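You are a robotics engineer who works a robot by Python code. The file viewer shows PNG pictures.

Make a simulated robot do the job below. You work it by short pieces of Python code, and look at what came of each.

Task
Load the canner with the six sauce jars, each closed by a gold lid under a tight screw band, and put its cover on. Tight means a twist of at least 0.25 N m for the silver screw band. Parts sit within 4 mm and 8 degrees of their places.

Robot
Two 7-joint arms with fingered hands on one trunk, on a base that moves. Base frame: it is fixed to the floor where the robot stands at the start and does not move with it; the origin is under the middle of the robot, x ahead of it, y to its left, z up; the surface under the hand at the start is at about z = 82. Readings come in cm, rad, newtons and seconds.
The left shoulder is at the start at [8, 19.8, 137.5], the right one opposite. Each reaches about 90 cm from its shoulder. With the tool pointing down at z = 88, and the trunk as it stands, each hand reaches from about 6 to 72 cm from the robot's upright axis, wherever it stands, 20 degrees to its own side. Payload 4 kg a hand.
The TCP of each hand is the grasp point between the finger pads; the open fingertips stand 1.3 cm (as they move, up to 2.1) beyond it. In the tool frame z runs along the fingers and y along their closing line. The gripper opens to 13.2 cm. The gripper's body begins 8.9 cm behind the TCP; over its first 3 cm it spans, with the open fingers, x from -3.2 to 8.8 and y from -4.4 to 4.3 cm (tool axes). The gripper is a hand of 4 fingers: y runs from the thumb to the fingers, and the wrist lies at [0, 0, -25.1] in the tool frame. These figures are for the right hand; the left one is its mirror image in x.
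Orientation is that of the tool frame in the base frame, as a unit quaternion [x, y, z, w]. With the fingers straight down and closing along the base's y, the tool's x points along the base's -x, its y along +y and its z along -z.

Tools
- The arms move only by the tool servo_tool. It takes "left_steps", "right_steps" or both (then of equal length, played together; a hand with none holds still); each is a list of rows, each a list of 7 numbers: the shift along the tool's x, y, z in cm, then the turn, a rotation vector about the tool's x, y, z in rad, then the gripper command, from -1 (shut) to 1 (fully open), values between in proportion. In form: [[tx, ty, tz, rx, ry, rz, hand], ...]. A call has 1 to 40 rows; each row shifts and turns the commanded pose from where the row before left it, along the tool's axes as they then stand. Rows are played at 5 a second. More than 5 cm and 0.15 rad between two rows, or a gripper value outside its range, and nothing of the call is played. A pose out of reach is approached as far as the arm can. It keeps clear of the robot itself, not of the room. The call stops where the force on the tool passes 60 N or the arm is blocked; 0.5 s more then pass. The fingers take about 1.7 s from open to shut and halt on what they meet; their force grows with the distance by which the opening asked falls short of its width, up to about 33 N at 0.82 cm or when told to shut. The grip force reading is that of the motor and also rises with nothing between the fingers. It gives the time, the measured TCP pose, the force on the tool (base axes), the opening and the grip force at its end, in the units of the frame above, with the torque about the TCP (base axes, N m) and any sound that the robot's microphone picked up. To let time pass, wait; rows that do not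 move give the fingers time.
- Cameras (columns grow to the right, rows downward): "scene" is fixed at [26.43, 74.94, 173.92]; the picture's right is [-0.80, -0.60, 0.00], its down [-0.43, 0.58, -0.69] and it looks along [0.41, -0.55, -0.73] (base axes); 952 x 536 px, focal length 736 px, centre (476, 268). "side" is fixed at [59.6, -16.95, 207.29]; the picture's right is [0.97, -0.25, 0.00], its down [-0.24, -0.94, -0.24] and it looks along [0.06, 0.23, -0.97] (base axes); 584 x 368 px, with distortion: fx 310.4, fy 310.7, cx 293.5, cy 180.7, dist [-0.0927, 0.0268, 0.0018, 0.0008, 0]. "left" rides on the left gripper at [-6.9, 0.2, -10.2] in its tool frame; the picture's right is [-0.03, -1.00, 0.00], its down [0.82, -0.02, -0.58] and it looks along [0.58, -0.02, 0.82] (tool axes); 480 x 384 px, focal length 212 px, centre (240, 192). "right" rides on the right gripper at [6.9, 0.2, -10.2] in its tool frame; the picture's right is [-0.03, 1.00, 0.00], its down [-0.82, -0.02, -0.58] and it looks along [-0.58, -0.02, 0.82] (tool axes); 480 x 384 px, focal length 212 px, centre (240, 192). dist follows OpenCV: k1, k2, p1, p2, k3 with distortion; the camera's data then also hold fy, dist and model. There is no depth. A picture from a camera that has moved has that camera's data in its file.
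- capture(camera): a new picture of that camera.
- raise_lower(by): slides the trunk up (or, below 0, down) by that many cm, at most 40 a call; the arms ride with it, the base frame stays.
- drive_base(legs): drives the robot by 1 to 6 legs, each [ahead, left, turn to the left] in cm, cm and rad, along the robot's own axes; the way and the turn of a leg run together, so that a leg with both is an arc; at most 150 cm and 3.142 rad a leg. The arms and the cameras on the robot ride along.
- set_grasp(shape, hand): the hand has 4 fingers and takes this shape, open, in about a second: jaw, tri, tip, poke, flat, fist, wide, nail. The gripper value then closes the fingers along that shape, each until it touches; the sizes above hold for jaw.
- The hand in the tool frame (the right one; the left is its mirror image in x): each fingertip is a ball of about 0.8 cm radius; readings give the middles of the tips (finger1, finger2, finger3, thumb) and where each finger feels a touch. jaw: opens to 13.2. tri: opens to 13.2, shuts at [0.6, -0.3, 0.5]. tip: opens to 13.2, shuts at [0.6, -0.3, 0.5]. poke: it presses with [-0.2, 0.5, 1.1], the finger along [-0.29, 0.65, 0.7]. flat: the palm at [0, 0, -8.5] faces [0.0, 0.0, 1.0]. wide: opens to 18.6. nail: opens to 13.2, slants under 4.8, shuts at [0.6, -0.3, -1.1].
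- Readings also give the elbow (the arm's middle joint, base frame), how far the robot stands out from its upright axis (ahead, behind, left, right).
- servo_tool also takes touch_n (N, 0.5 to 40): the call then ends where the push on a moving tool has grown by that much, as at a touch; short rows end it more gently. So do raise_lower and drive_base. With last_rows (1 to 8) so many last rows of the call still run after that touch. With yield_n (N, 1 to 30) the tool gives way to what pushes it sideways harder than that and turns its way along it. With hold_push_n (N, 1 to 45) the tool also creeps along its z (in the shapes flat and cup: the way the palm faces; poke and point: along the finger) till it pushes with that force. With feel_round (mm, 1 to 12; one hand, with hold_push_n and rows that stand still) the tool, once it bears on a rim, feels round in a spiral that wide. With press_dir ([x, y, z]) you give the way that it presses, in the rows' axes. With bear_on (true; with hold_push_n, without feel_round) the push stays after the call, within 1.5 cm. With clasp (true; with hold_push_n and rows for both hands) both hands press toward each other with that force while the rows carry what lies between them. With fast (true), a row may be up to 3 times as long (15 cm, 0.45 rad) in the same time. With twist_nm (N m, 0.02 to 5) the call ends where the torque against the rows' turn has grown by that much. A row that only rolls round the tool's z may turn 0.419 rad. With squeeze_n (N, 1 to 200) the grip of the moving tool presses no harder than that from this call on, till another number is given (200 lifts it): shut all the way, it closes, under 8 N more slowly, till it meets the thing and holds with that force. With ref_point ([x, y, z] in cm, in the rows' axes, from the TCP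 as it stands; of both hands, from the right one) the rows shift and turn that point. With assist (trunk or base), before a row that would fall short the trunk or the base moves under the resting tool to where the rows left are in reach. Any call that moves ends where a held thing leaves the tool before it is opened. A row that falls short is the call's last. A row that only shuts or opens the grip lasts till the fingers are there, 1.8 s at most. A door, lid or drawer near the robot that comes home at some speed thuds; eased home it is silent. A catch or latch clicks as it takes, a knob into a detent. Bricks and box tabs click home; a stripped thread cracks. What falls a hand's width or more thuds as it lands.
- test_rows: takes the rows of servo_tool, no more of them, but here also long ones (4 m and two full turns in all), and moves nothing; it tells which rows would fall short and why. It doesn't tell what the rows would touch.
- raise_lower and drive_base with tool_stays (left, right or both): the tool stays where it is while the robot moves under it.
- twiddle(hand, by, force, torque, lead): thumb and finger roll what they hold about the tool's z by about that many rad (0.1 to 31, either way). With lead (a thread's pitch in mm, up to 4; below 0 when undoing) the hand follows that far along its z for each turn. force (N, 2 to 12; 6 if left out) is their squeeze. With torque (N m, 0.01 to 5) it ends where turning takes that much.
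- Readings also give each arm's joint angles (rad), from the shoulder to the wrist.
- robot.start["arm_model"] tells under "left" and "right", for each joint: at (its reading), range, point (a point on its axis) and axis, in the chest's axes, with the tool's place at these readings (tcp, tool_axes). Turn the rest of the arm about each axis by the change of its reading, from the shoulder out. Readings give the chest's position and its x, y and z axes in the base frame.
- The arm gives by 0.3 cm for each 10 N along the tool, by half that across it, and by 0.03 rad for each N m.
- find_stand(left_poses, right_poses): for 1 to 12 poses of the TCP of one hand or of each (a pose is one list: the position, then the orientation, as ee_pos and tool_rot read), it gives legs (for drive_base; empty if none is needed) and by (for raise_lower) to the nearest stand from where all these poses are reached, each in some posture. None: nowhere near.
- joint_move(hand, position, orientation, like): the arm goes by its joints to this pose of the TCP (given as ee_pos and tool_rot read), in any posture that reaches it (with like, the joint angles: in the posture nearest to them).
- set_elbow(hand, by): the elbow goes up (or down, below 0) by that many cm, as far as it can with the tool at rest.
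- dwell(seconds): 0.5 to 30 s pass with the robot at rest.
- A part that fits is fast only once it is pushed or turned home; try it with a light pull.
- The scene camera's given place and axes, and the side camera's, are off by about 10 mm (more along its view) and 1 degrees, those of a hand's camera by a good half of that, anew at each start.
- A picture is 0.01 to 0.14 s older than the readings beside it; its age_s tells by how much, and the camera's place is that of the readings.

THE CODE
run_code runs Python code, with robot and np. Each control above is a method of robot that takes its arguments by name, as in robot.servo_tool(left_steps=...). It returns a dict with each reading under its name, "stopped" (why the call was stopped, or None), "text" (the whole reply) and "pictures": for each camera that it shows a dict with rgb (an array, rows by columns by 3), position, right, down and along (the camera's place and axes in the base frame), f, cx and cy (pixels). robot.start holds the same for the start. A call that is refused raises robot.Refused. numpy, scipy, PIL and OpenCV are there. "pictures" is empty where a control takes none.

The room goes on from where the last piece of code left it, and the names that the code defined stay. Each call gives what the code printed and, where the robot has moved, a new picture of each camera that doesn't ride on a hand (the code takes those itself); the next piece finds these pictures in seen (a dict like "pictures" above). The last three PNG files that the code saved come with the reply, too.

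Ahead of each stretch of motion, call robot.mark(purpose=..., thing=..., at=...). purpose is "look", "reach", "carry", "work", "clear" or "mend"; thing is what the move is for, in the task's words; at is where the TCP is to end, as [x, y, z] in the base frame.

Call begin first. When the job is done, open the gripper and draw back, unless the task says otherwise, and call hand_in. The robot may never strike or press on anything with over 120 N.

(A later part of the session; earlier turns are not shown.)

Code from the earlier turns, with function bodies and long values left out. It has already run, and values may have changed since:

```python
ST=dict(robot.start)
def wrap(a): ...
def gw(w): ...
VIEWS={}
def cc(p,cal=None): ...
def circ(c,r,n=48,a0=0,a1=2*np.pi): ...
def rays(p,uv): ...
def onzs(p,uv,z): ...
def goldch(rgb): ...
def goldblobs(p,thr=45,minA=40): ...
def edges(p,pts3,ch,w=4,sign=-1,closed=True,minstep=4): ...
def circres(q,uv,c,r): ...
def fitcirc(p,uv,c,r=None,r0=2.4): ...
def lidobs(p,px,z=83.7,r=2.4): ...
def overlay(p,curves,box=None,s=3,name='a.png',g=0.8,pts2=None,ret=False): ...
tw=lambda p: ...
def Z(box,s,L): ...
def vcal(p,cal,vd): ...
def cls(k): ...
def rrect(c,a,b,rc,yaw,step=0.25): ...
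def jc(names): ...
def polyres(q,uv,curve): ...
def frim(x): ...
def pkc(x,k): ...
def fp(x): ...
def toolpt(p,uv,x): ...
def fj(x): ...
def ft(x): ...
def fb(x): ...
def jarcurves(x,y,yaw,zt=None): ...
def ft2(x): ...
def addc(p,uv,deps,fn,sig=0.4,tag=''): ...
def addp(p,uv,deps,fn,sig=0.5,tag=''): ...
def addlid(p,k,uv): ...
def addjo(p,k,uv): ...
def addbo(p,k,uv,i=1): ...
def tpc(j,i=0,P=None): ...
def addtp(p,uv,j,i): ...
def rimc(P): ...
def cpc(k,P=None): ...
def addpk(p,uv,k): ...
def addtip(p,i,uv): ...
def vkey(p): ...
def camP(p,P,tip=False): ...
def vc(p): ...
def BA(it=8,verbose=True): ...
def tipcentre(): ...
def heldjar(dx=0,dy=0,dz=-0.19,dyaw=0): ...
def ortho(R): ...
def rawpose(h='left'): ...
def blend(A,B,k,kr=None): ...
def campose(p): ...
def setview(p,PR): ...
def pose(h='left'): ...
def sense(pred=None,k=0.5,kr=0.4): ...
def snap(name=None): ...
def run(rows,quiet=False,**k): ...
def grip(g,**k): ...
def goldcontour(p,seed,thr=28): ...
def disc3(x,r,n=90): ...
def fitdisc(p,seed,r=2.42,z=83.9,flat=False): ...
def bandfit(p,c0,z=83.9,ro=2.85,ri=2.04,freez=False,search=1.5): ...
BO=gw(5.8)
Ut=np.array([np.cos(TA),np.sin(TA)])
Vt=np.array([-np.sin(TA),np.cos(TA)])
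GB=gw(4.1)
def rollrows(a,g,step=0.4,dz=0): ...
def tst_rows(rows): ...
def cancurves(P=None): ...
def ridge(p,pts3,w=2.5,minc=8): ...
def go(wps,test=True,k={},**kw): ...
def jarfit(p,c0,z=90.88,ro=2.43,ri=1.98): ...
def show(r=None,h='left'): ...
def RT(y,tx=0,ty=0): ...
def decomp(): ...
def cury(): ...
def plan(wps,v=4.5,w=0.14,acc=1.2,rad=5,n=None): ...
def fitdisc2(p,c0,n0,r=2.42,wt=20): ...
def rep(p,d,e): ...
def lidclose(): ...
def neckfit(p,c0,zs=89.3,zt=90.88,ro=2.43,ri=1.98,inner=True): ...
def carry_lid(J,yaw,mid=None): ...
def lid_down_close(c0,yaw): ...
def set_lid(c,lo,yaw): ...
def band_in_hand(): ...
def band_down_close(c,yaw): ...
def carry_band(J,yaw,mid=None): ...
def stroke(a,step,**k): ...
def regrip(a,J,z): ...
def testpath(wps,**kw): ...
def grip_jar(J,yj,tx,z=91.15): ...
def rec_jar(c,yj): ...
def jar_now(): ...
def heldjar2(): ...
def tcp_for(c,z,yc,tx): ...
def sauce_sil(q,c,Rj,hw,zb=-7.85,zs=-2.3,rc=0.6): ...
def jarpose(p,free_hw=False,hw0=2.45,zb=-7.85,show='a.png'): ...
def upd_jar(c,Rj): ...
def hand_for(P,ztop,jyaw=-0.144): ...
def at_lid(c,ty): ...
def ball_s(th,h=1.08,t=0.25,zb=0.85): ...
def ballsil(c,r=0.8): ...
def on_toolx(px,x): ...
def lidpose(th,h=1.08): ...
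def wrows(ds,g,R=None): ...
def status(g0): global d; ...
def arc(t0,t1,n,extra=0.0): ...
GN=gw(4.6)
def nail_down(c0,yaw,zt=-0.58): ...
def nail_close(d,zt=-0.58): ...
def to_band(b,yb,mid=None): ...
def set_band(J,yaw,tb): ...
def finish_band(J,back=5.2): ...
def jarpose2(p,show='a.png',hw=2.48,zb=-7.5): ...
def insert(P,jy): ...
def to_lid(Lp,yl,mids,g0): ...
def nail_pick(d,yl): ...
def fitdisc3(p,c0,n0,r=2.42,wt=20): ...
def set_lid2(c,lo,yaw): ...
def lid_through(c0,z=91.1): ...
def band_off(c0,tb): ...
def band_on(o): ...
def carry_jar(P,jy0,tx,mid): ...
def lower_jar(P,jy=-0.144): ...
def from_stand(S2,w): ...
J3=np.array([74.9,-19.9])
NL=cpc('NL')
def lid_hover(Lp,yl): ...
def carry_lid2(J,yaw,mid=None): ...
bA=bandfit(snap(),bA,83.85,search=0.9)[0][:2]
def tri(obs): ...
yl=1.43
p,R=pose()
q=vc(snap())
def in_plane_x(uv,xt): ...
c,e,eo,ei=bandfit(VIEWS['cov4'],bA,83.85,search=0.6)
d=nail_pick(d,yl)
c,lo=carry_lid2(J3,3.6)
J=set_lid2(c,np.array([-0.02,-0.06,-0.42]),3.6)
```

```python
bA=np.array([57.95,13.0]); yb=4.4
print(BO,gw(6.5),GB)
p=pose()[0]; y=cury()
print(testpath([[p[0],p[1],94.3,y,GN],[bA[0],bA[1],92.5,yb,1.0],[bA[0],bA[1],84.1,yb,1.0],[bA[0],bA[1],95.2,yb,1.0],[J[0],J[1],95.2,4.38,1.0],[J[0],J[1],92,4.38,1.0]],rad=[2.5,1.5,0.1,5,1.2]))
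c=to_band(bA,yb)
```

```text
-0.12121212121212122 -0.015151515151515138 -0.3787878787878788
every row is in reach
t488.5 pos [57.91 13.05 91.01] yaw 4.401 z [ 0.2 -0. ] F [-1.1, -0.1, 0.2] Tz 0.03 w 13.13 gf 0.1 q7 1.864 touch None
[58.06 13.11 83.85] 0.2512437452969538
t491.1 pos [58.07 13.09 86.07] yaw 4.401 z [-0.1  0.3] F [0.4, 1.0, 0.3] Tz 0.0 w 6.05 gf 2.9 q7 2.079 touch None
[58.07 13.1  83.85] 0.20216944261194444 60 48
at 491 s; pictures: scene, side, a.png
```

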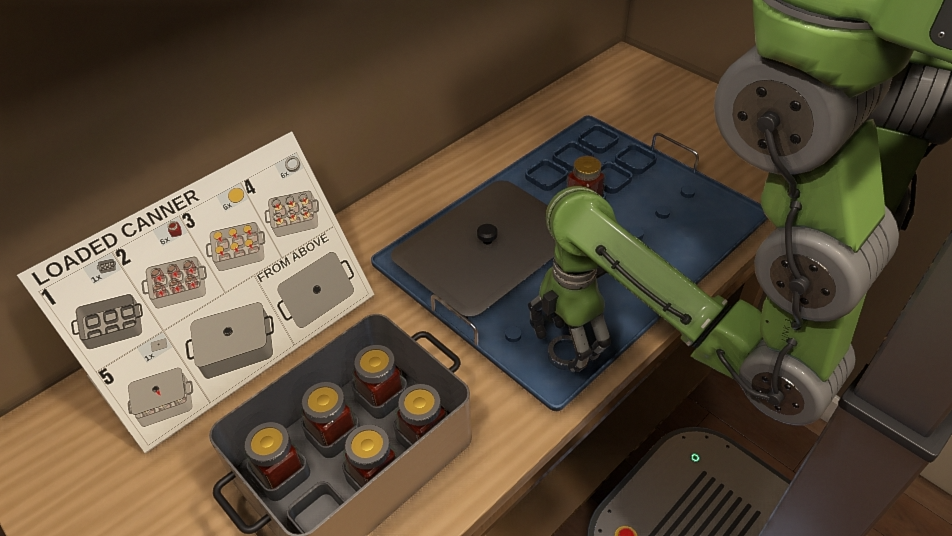

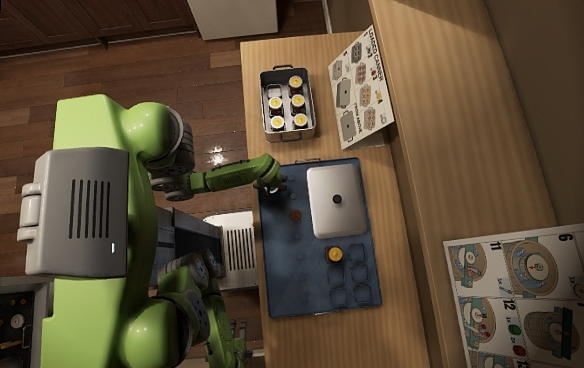

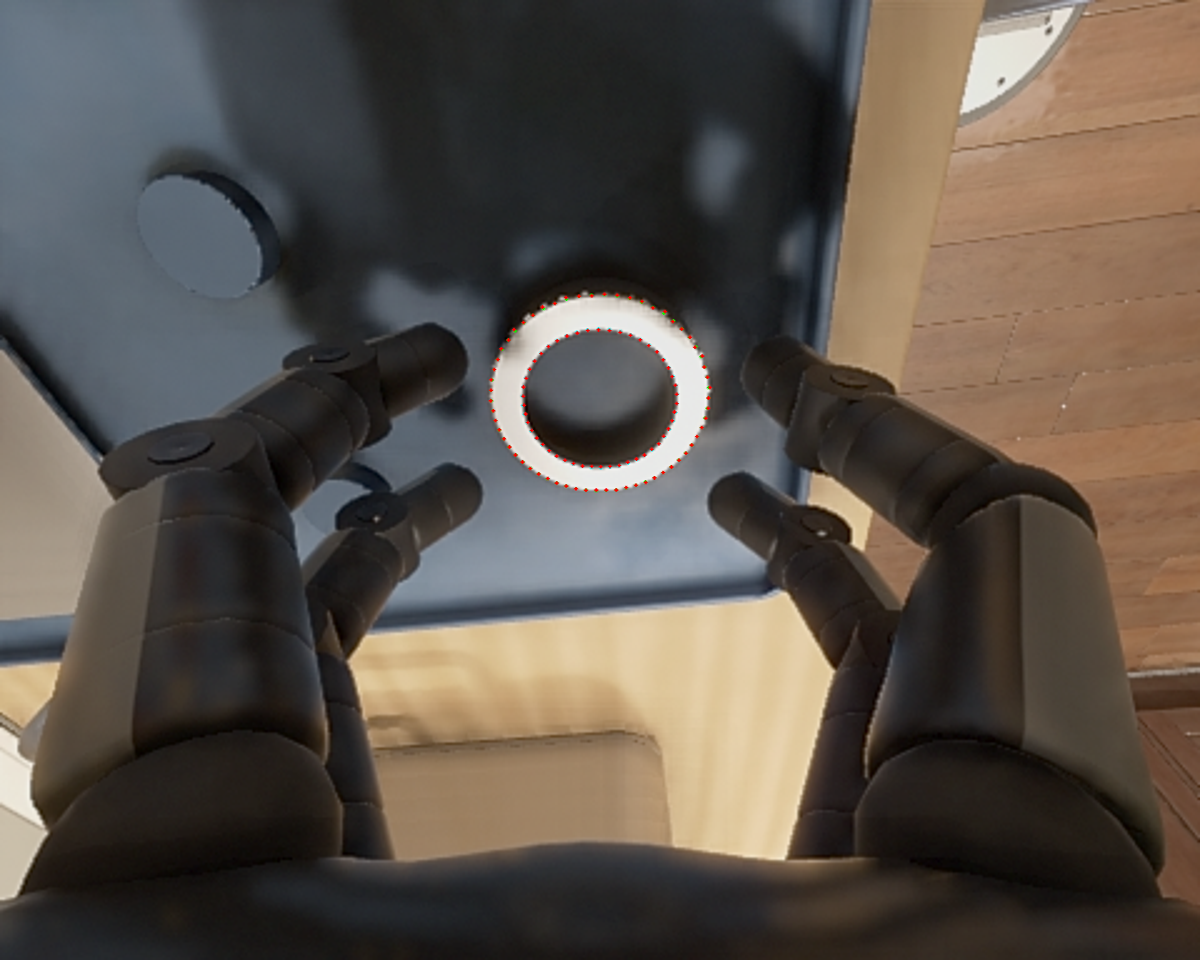

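```python
(t,e),r=band_down_close(c,yb)
assert np.linalg.norm(t[:2])<0.3 and r['left_grasp_force']>3,(t,e)
tb,c=carry_band(J,4.38)
cl,o=band_off(c,tb)
```

```text
t492.3 pos [58.06 13.1  84.17] yaw 4.401 z [ 0.1 -0. ] F [0.4, 0.4, -0.5] Tz 0.03 w 5.48 gf 0.1 q7 2.14 touch None
t493.7 pos [58.06 13.1  84.18] yaw 4.401 z [ 0.2 -0. ] F [0.0, 0.1, -0.6] Tz -0.05 w 4.31 gf 8.0 q7 2.142 touch [0.48, 0.5, 0.37, 0.47]
band in tool [-0.12  0.    0.11] e 0.29
t498.1 pos [ 74.96 -19.93  93.76] yaw 4.379 z [-0.2  0.1] F [0.2, 0.6, -0.3] Tz -0.01 w 4.3 gf 7.7 q7 2.642 touch [0.52, 0.46, 0.46, 0.49]
band in tool [-0.03 -0.02  0.22] e 0.22
neck [ 74.88 -19.78] 0.14 37 off [-0.01  0.07]
lid far edge [ 74.88 -19.67] 46 0.003
lid-band [-0.06  0.29] in tool [ 0.25 -0.15]
at 498 s; pictures: scene, side, a.png
```

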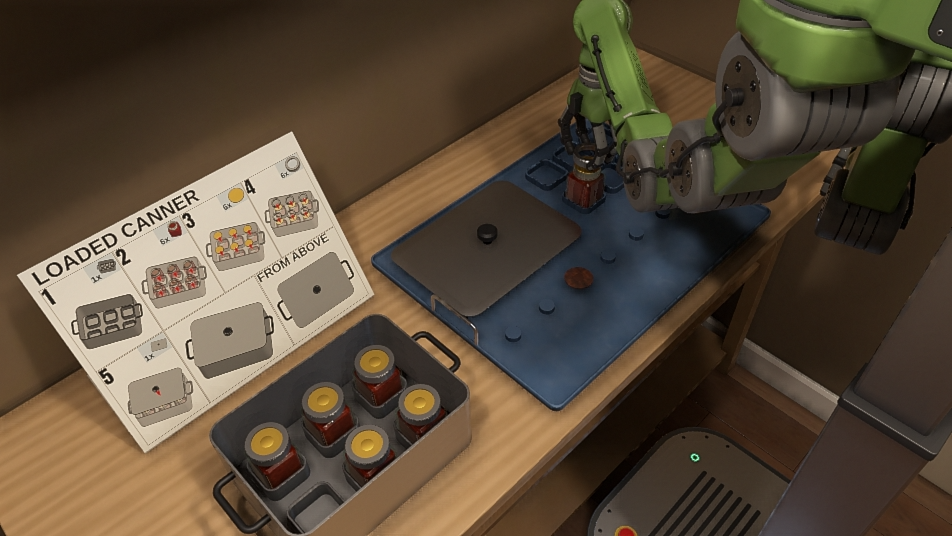

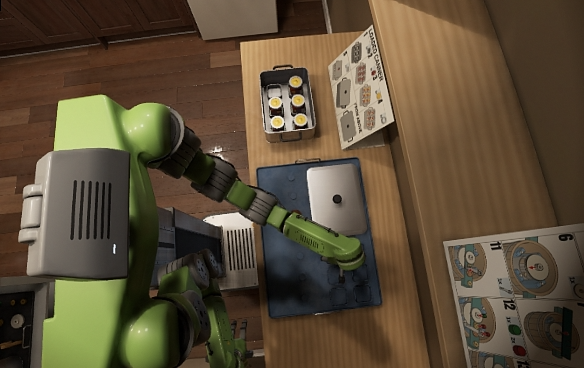

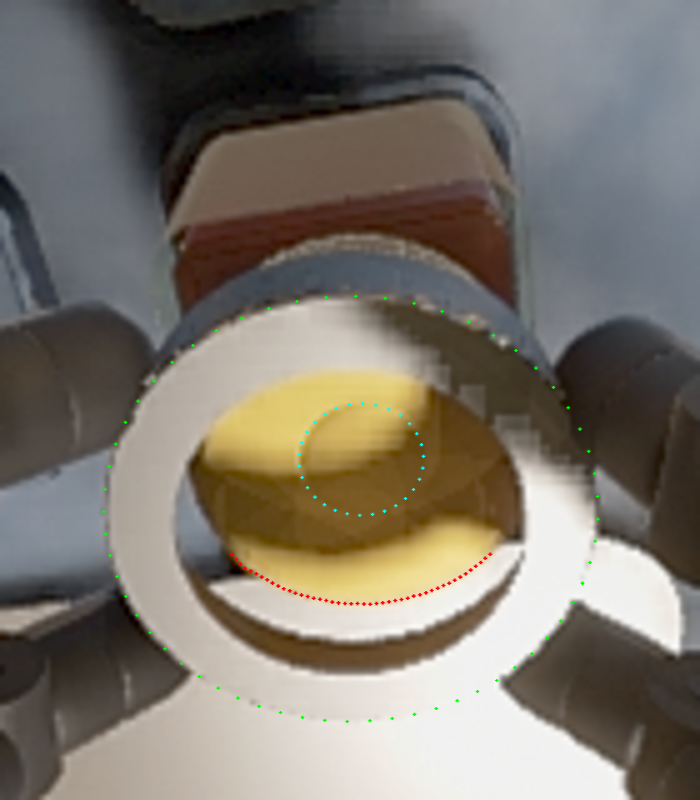

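```python
z=pose()[0][2]
r=run(wrows([np.r_[-0.05,0.2,-(z-93.0)/2],np.r_[0,0,-(z-93.0)/2]],GB))
tb,e=band_in_hand(); p,R=pose(); b=p+R@tb
n,e2,ee=neckfit(snap(),J,inner=False); print('neck',n,e2,len(ee),'neck-band',n-b[:2])
cl,o=band_off(n,tb)
overlay(snap(),[circ(b,2.85,60),circ([*b[:2],91.15],0.85,30),circ([*b[:2],91.1],2.42,60)],(170,70,310,230),6,'b.png',0.6)
```

```text
t498.8 pos [ 74.94 -19.73  93.04] yaw 4.378 z [-0.3  0.1] F [0.9, 0.6, 0.5] Tz 0.01 w 4.3 gf 7.6 q7 2.658 touch [0.49, 0.51, 0.52, 0.58]
band in tool [-0.02 -0.02  0.23] e 0.23
neck [ 74.93 -19.86] 0.1252372632660692 39 neck-band [ 0.01 -0.11]
lid far edge [ 74.82 -19.85] 13 0.014
lid-band [-0.1  -0.11] in tool [-0.14 -0.05]
at 499 s; pictures: scene, side, a.png, b.png
```

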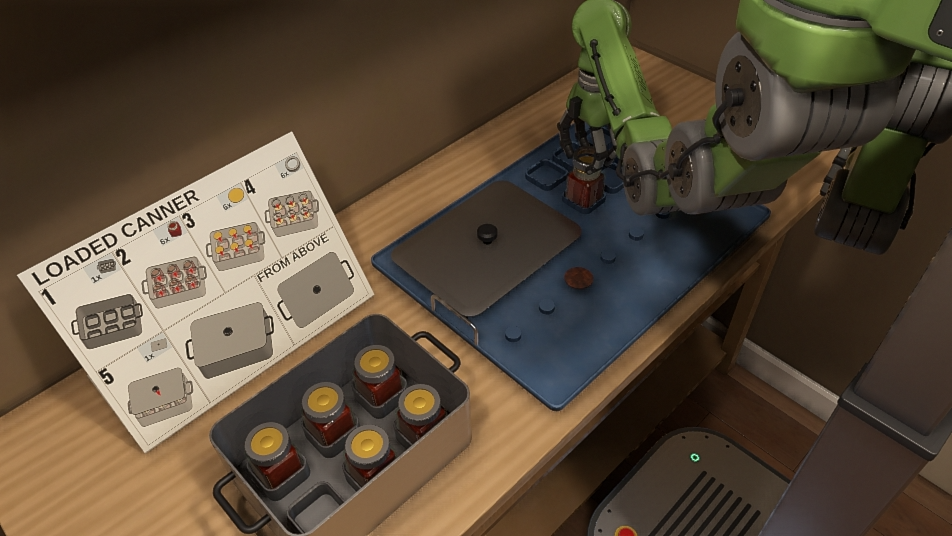

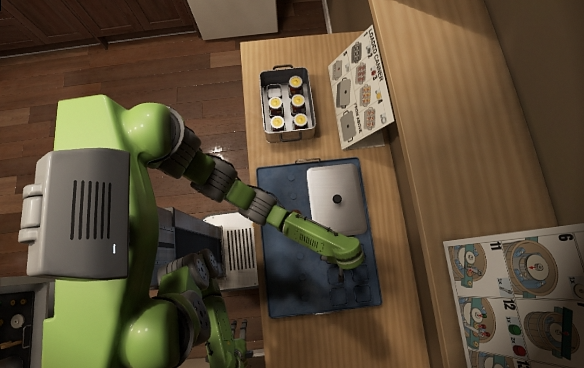

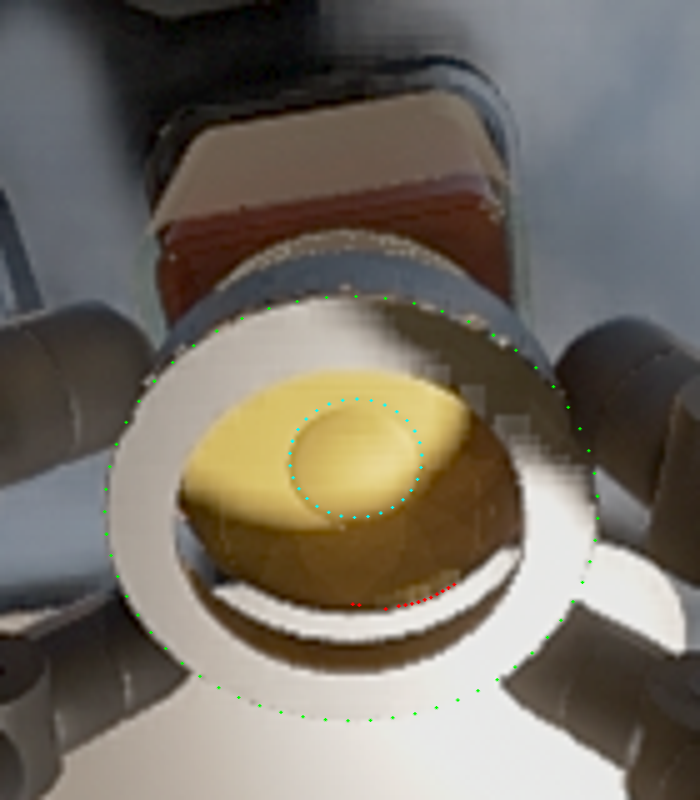

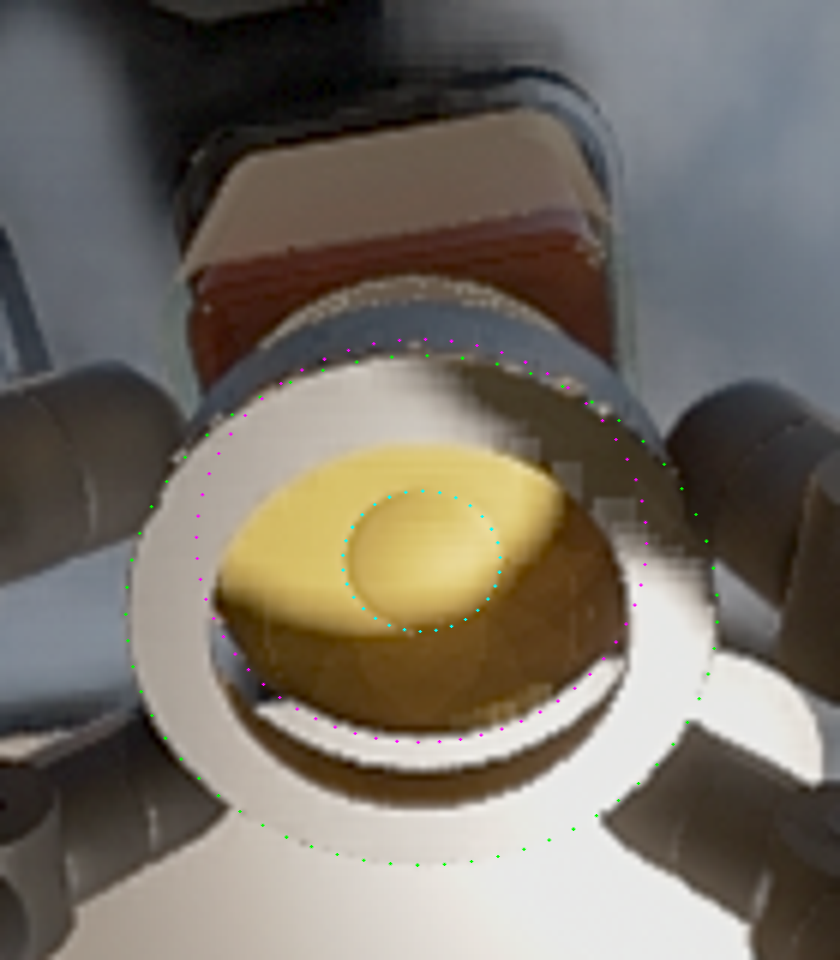

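```python
J=band_on(np.array([-0.03,-0.07])); print(J)
```

```text
t500.6 pos [ 74.91 -19.81  92.01] yaw 4.377 z [-0.2  0.1] F [1.6, 1.0, 0.1] Tz 0.01 w 4.3 gf 7.2 q7 2.693 touch [0.45, 0.47, 0.52, 0.47]
   > stopped in row 6 (left hand): the force on the tool changed by as much as was asked; the commanded pose now lies on the row's line
t506.7 pos [ 74.86 -19.66  91.56] yaw -1.068 z [-0.4  0.2] F [0.0, 1.3, 3.3] Tz 0.04 w 4.39 gf 8.9 q7 -2.641 touch [0.39, 0.49, 0.4, 0.47]
turned 5.33 dz -0.45 None [-0.01, -0.06, 0.04]
band in tool [-0.04 -0.02  0.14] e 0.22
[ 74.86 -19.71]
at 507 s; pictures: scene, side, b.png
```

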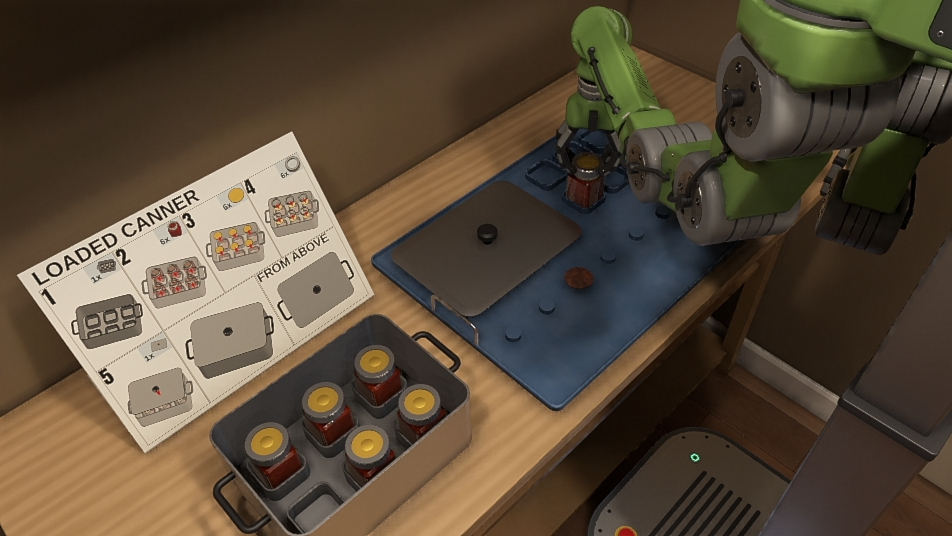

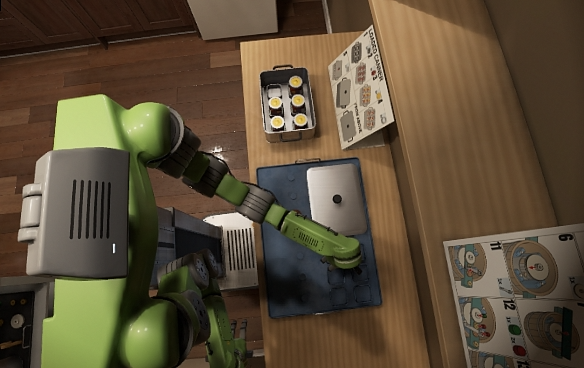

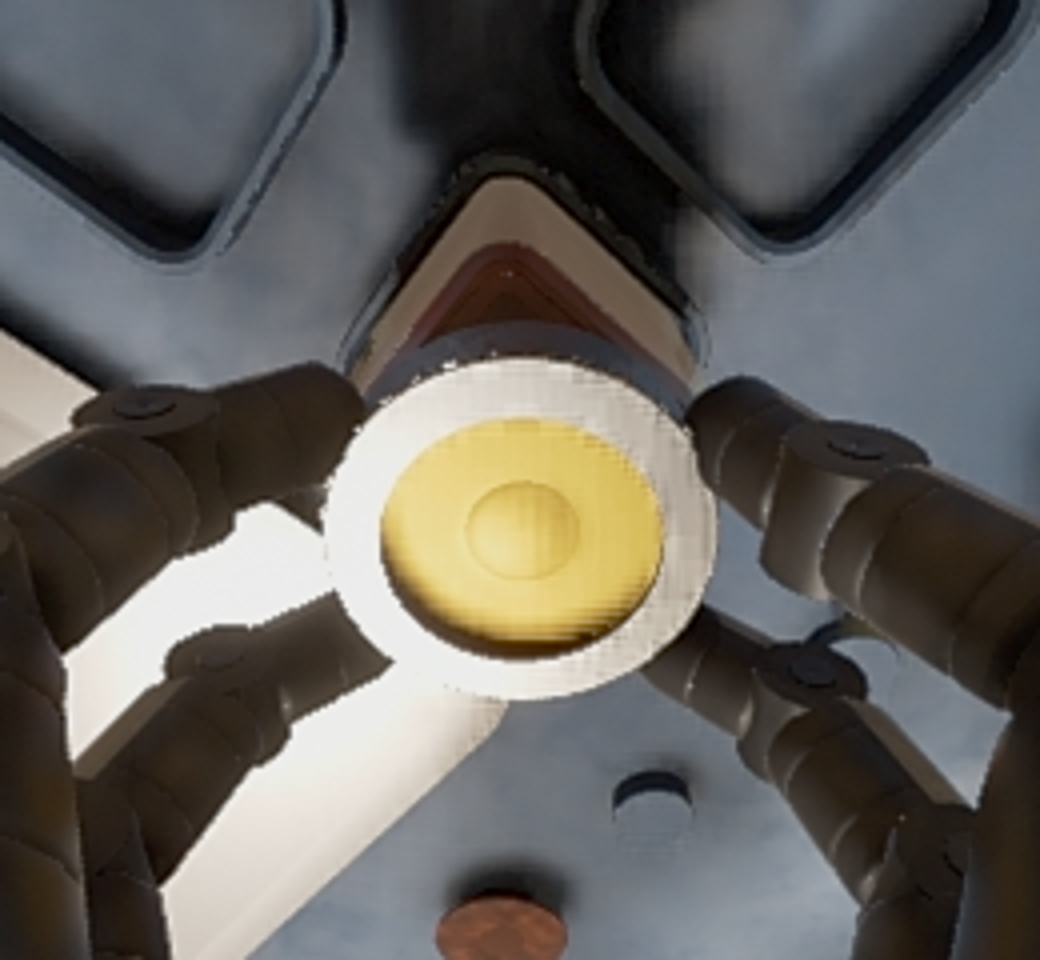

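```python
d=finish_band(J,5.3)
```

```text
t511.2 pos [ 74.83 -19.74  91.52] yaw 4.236 z [-0.6  0.2] F [0.0, 0.0, -0.4] Tz 0.02 w 5.14 gf 0.2 q7 2.576 touch None
t512.3 pos [ 74.84 -19.77  91.49] yaw 4.235 z [-0.7  0.1] F [-0.6, -0.4, 0.0] Tz -0.01 w 3.94 gf 11.3 q7 2.573 touch [0.42, 0.47, 0.6, 0.48]
t520.3 pos [ 74.75 -19.86  91.01] yaw -0.085 z [-0.4 -0.3] F [-0.9, -0.5, 1.2] Tz 0.01 w 3.84 gf 15.9 q7 -1.658 touch [0.52, 0.43, 0.54, 0.52]
   > stopped in row 38 (left hand): the torque grew by the amount asked; the commanded pose is now the measured one
turned 4.23 dz -0.48 stopped in row 38 (left hand): the torque grew by the amount asked; the commanded pose is now the measured one [-0.01, -0.08, 0.01]
t521.9 pos [ 74.77 -19.85  91.11] yaw -0.156 z [ 0.3 -0.2] F [-0.7, 0.0, -0.1] Tz 0.35 w 3.84 gf 19.7 q7 -1.723 touch [0.49, 0.44, 0.41, 0.42]
   > stopped in row 6 (left hand): the torque grew by the amount asked; the commanded pose is now the measured one
stopped in row 6 (left hand): the torque grew by the amount asked; the commanded pose is now the measured one 0.072 [0.05, 0.01, 0.35]
lid [ 74.75 -19.71  91.01] tilt [-0.63 -0.99] e0.09 in tool [0.04 0.13 0.1 ] n [0.9 0.4]
at 522 s; pictures: scene, side, a.png
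```

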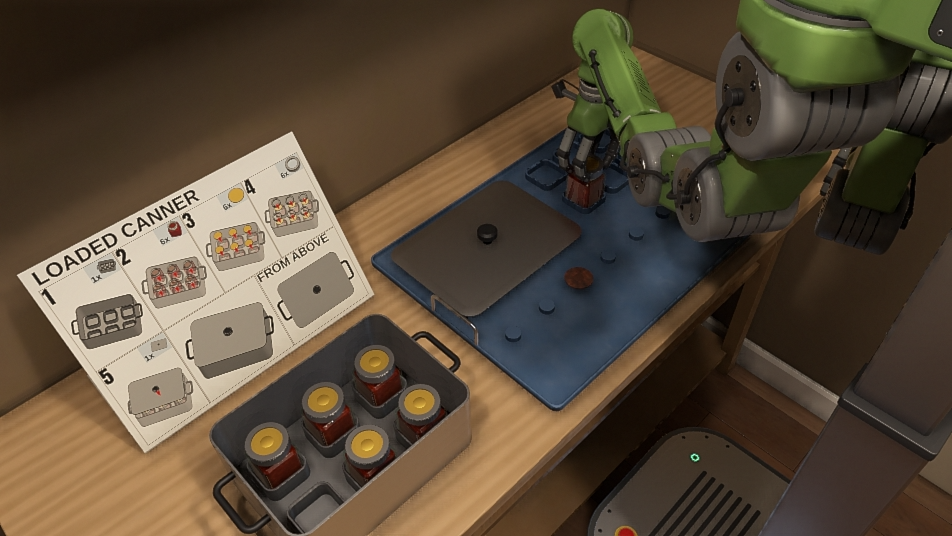

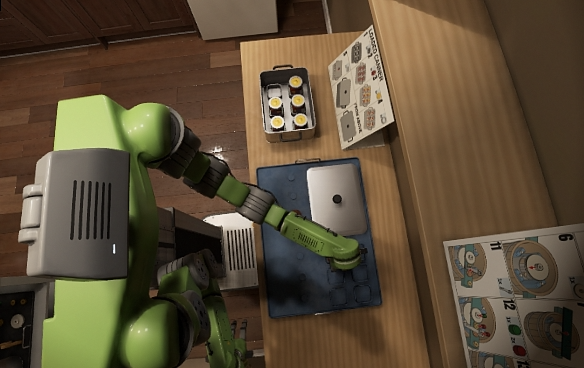

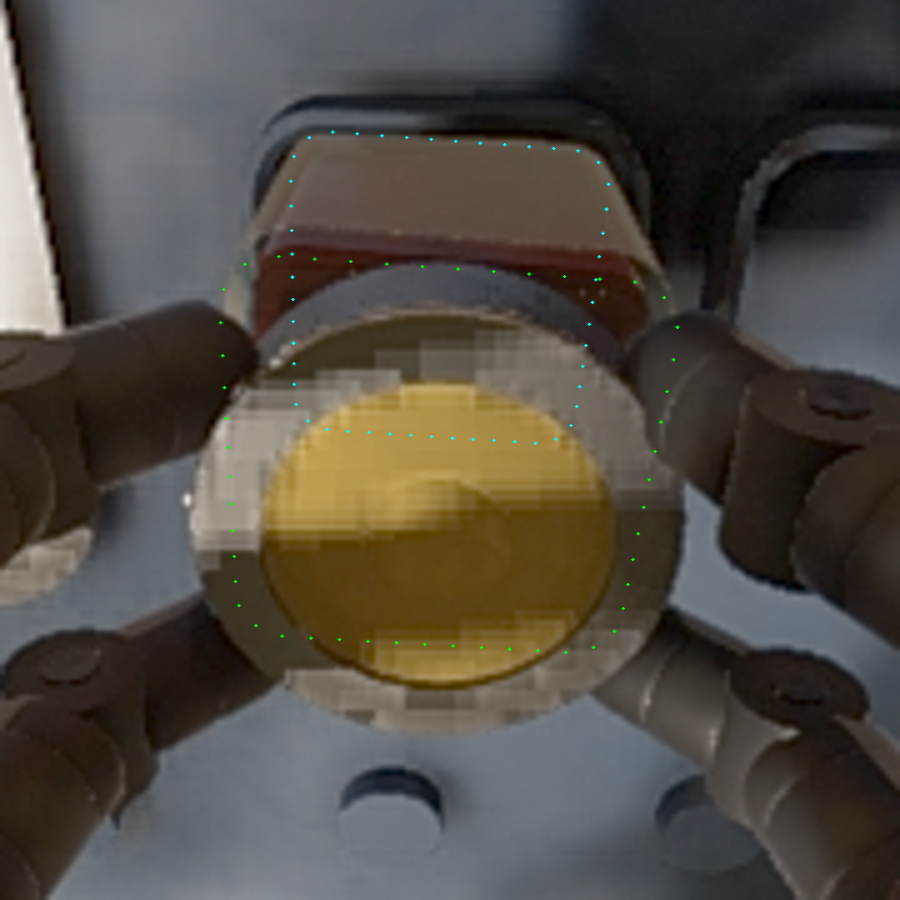

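```python
J=np.array([74.78,-19.78]); tx=-0.135
p=pose()[0]
R_=RT(1.385,tx,0); t=np.r_[J,91.05-0.5]-R_@[0,-0.06,0.5]
w=[[t[0],t[1],t[2],1.385,-1,tx,0],[t[0],t[1],103.3,1.385,-1,tx,0],[81,18,103.4,1.426,-1,tx,0],[NL[0],NL[1],103,1.426,-1,tx,0],[NL[0],NL[1],90.6,1.426,-1,tx,0]]
tt=testpath(w,rad=[0.1,3,14,0.1]); print(tt)
assert 'every' in tt
d=grip_jar(J,1.385,tx,91.05)
overlay(snap(),jarcurves(d[0],d[1],-0.185,90.88)[1:],(150,70,330,250),5,'a.png',0.6)
```

```text
every row is in reach
t526.0 pos [ 74.73 -19.8   90.98] yaw 1.386 z [-13.2   2.7] F [-0.3, 0.1, -0.5] Tz 0.03 w 5.31 gf 0.1 q7 -0.278 touch None
lid [ 74.71 -19.96  91.08] tilt [ 1.75 -0.41] e0.09 in tool [ 0.15  0.   -0.1 ] n [1.7 7.8]
t526.9 pos [ 74.7  -19.82  90.97] yaw 1.386 z [-13.2   2.8] F [0.5, -0.6, -1.1] Tz -0.02 w 4.47 gf 16.1 q7 -0.281 touch [0.35, 0.41, 0.6, 0.55]
lid [ 74.74 -20.    91.07] tilt [ 1.63 -0.21] e0.09 in tool [ 0.16 -0.06 -0.11] n [1.5 7.6]
at 527 s; pictures: scene, side, a.png
```

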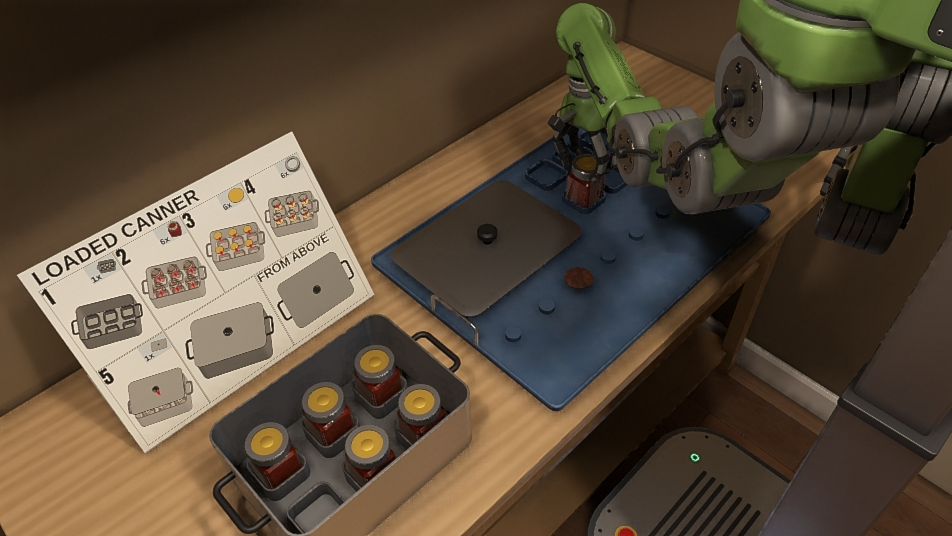

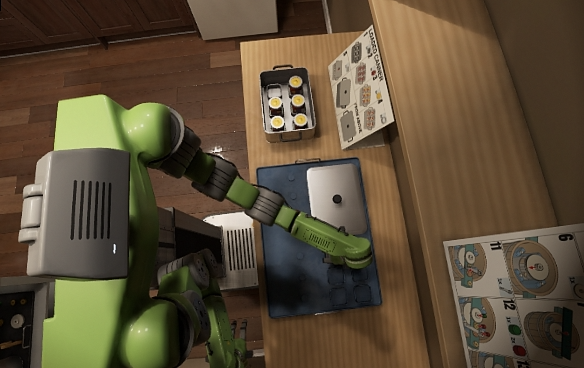

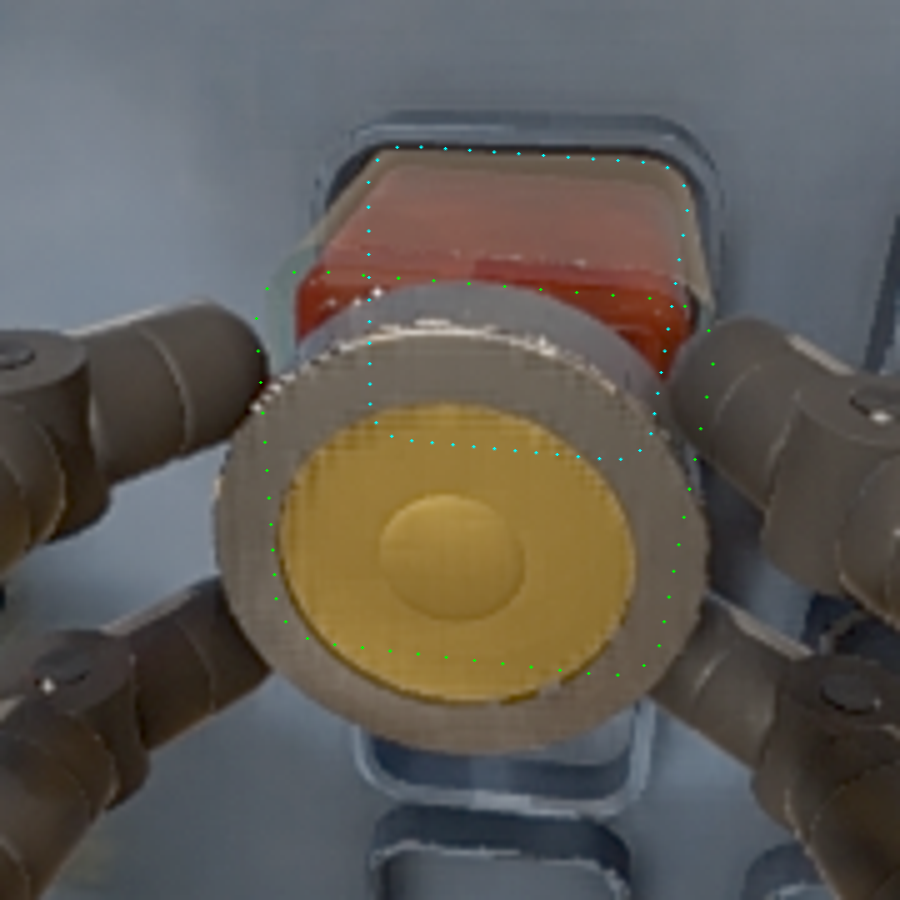

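```python
P=NL[:2]-0.07*Ut[:2]-0.12*Vt[:2]
carry_jar(P,-0.185,tx,[81,18])
```

```text
t534.0 pos [ 69.47  54.76 102.78] yaw 1.421 z [-13.6   1.5] F [0.6, -0.8, -3.9] Tz -0.03 w 4.1 gf 16.0 q7 -1.906 touch [0.46, 0.36, 0.47, 0.57]
roll -0.024 dyaw -0.024 pitch -0.007 e 0.16 n 60 axis [  2.6  -0.3 100. ] yaw -0.173 top [ 69.44  54.53 102.57] bottom [69.23 54.55 94.31]
[69.26 54.52]
at 534 s; pictures: scene, side, a.png, b.png
```

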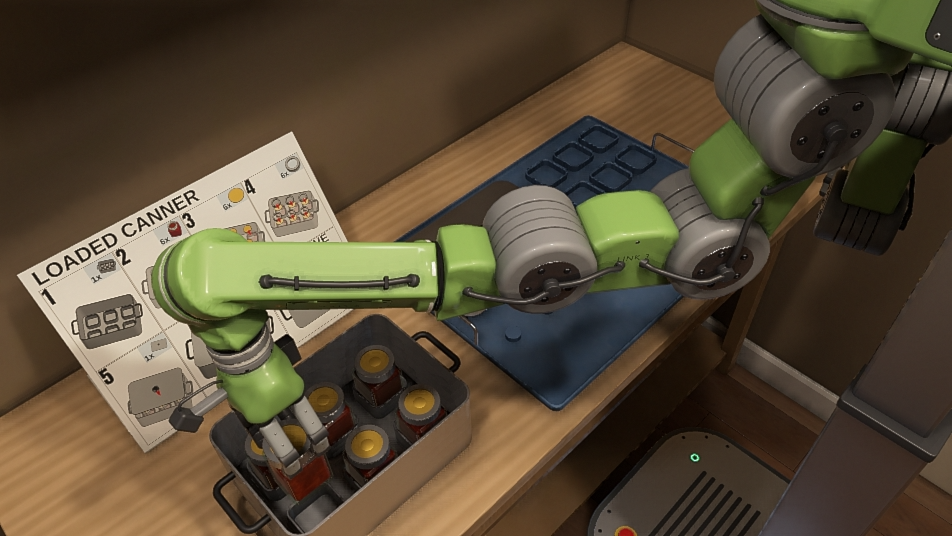

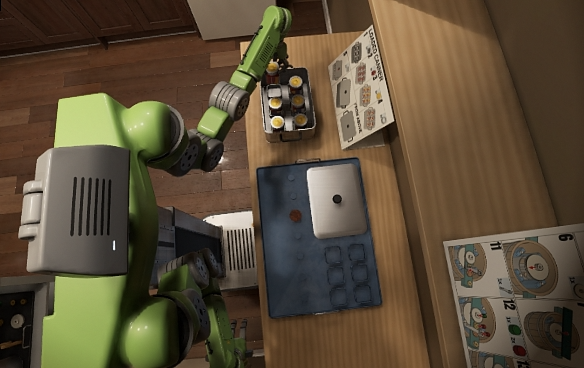

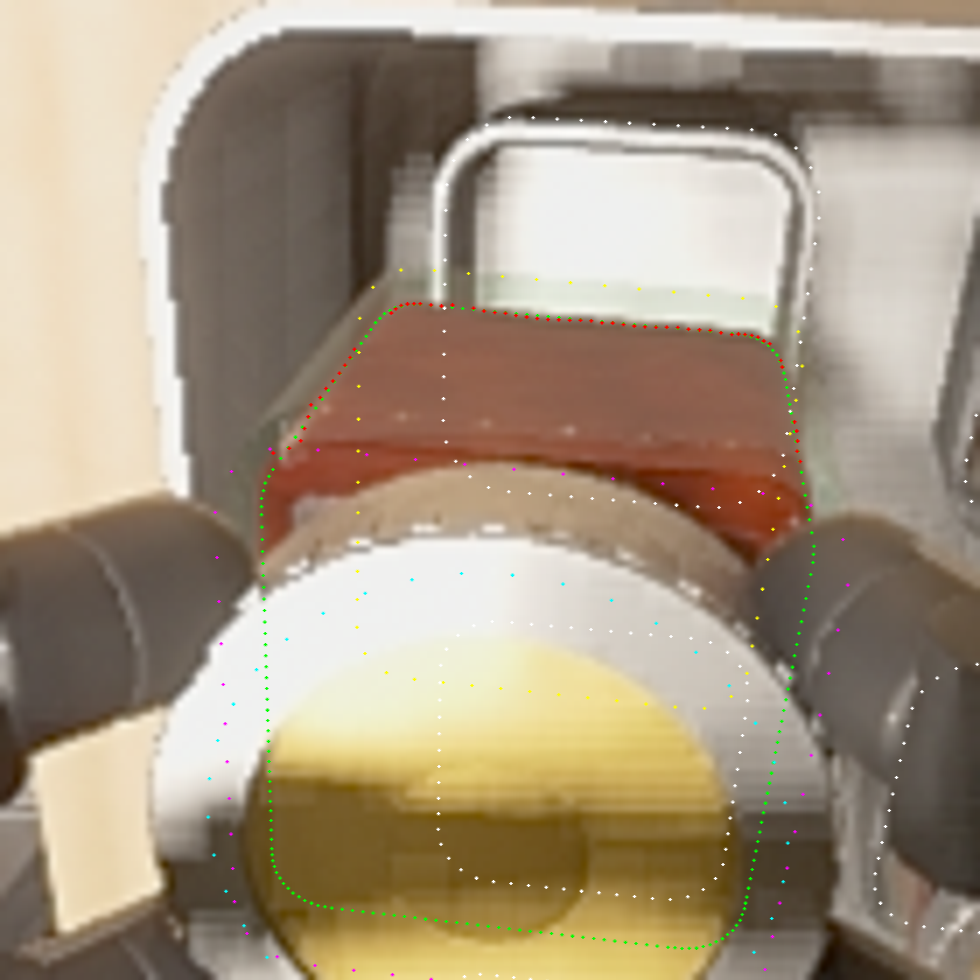

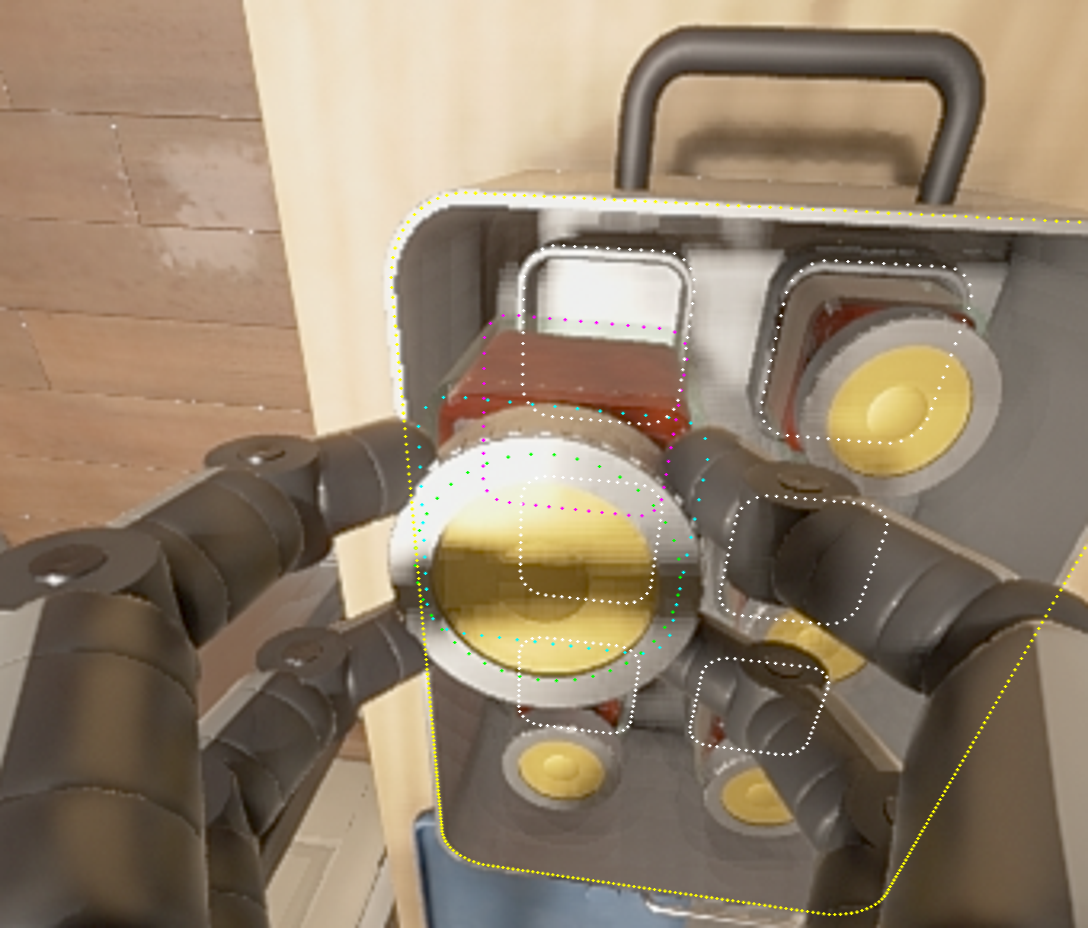

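```python
snap('can5')
P=NL[:2]-0.09*Ut[:2]-0.14*Vt[:2]
lower_jar(P)
```

```text
[69.25 54.74 94.67  1.45 -1.   -0.11  0.  ]
t535.8 pos [69.22 54.72 94.68] yaw 1.452 z [-11.2   0.9] F [0.1, -0.3, -3.7] Tz -0.03 w 4.08 gf 15.9 q7 -1.709 touch [0.41, 0.44, 0.44, 0.42]
roll 0.012 dyaw 0.025 pitch 0.000 e 0.08 n 30 axis [ -1.1   0.2 100. ] yaw -0.118 top [69.2  54.5  94.48] bottom [69.29 54.48 86.22]
kept [69.21 54.49 94.46] [69.24 54.51]
at 536 s; pictures: scene, side, a.png
```

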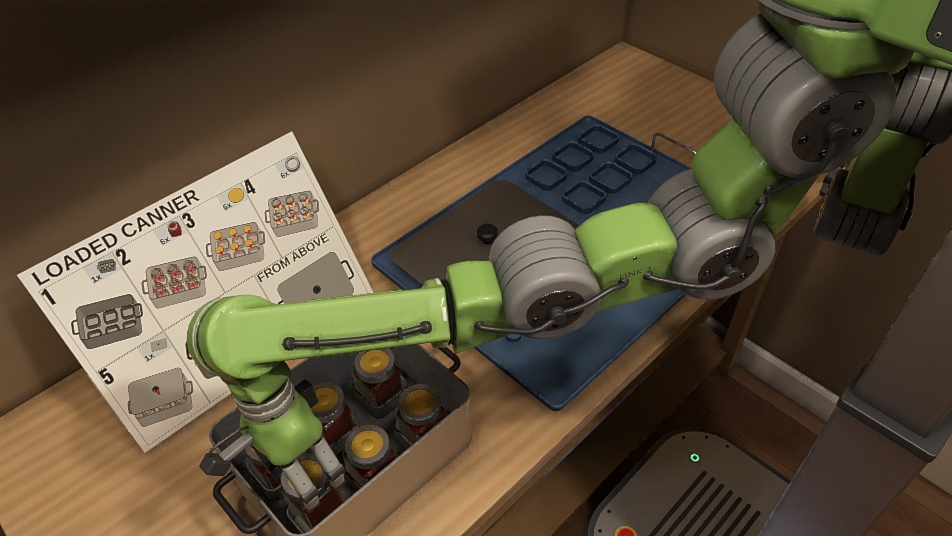

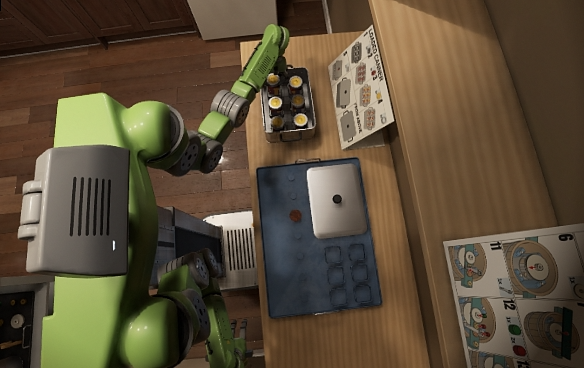

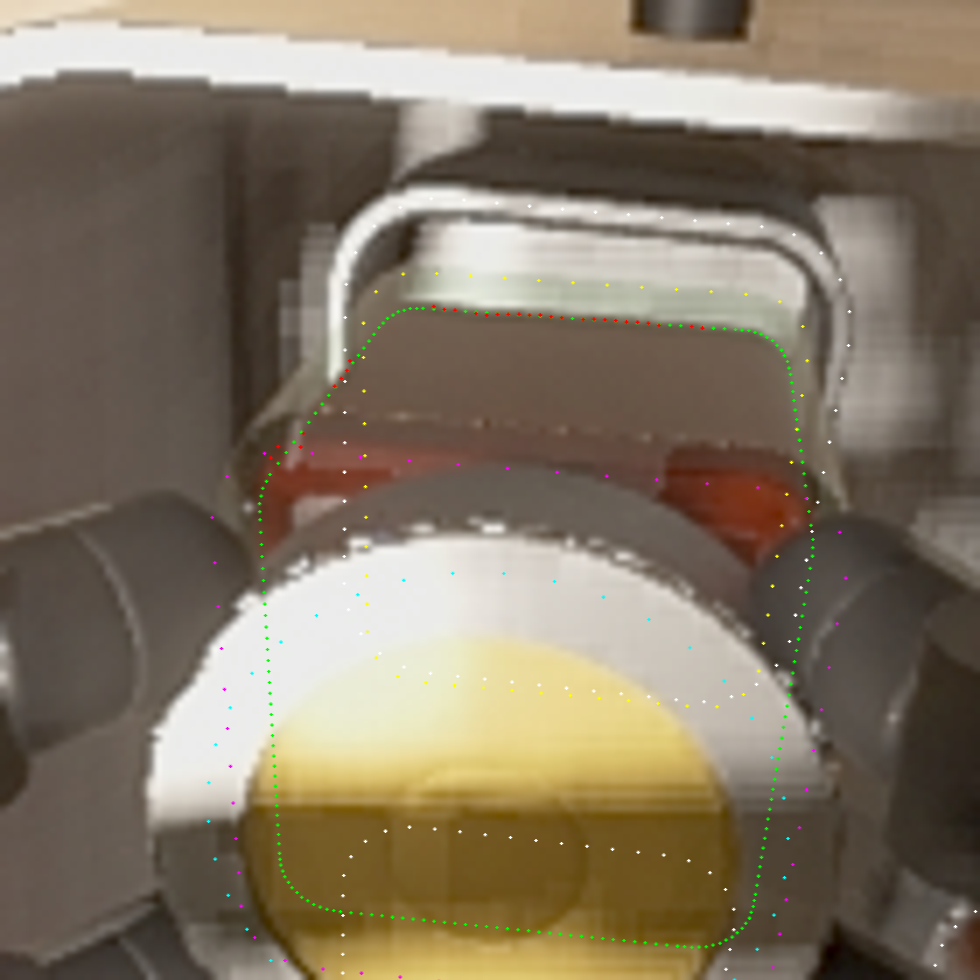

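```python
z=insert(P,-0.154)
```

```text
t537.7 pos [69.21 54.77 90.89] yaw 1.441 z [-11.    1.2] F [0.9, 2.1, -0.9] Tz -0.05 w 4.1 gf 15.8 q7 -1.649 touch [0.41, 0.42, 0.48, 0.46]
jar rim z 90.67749447884803 [69.19 54.53 90.68]
at 538 s; pictures: scene, side, a.png
```

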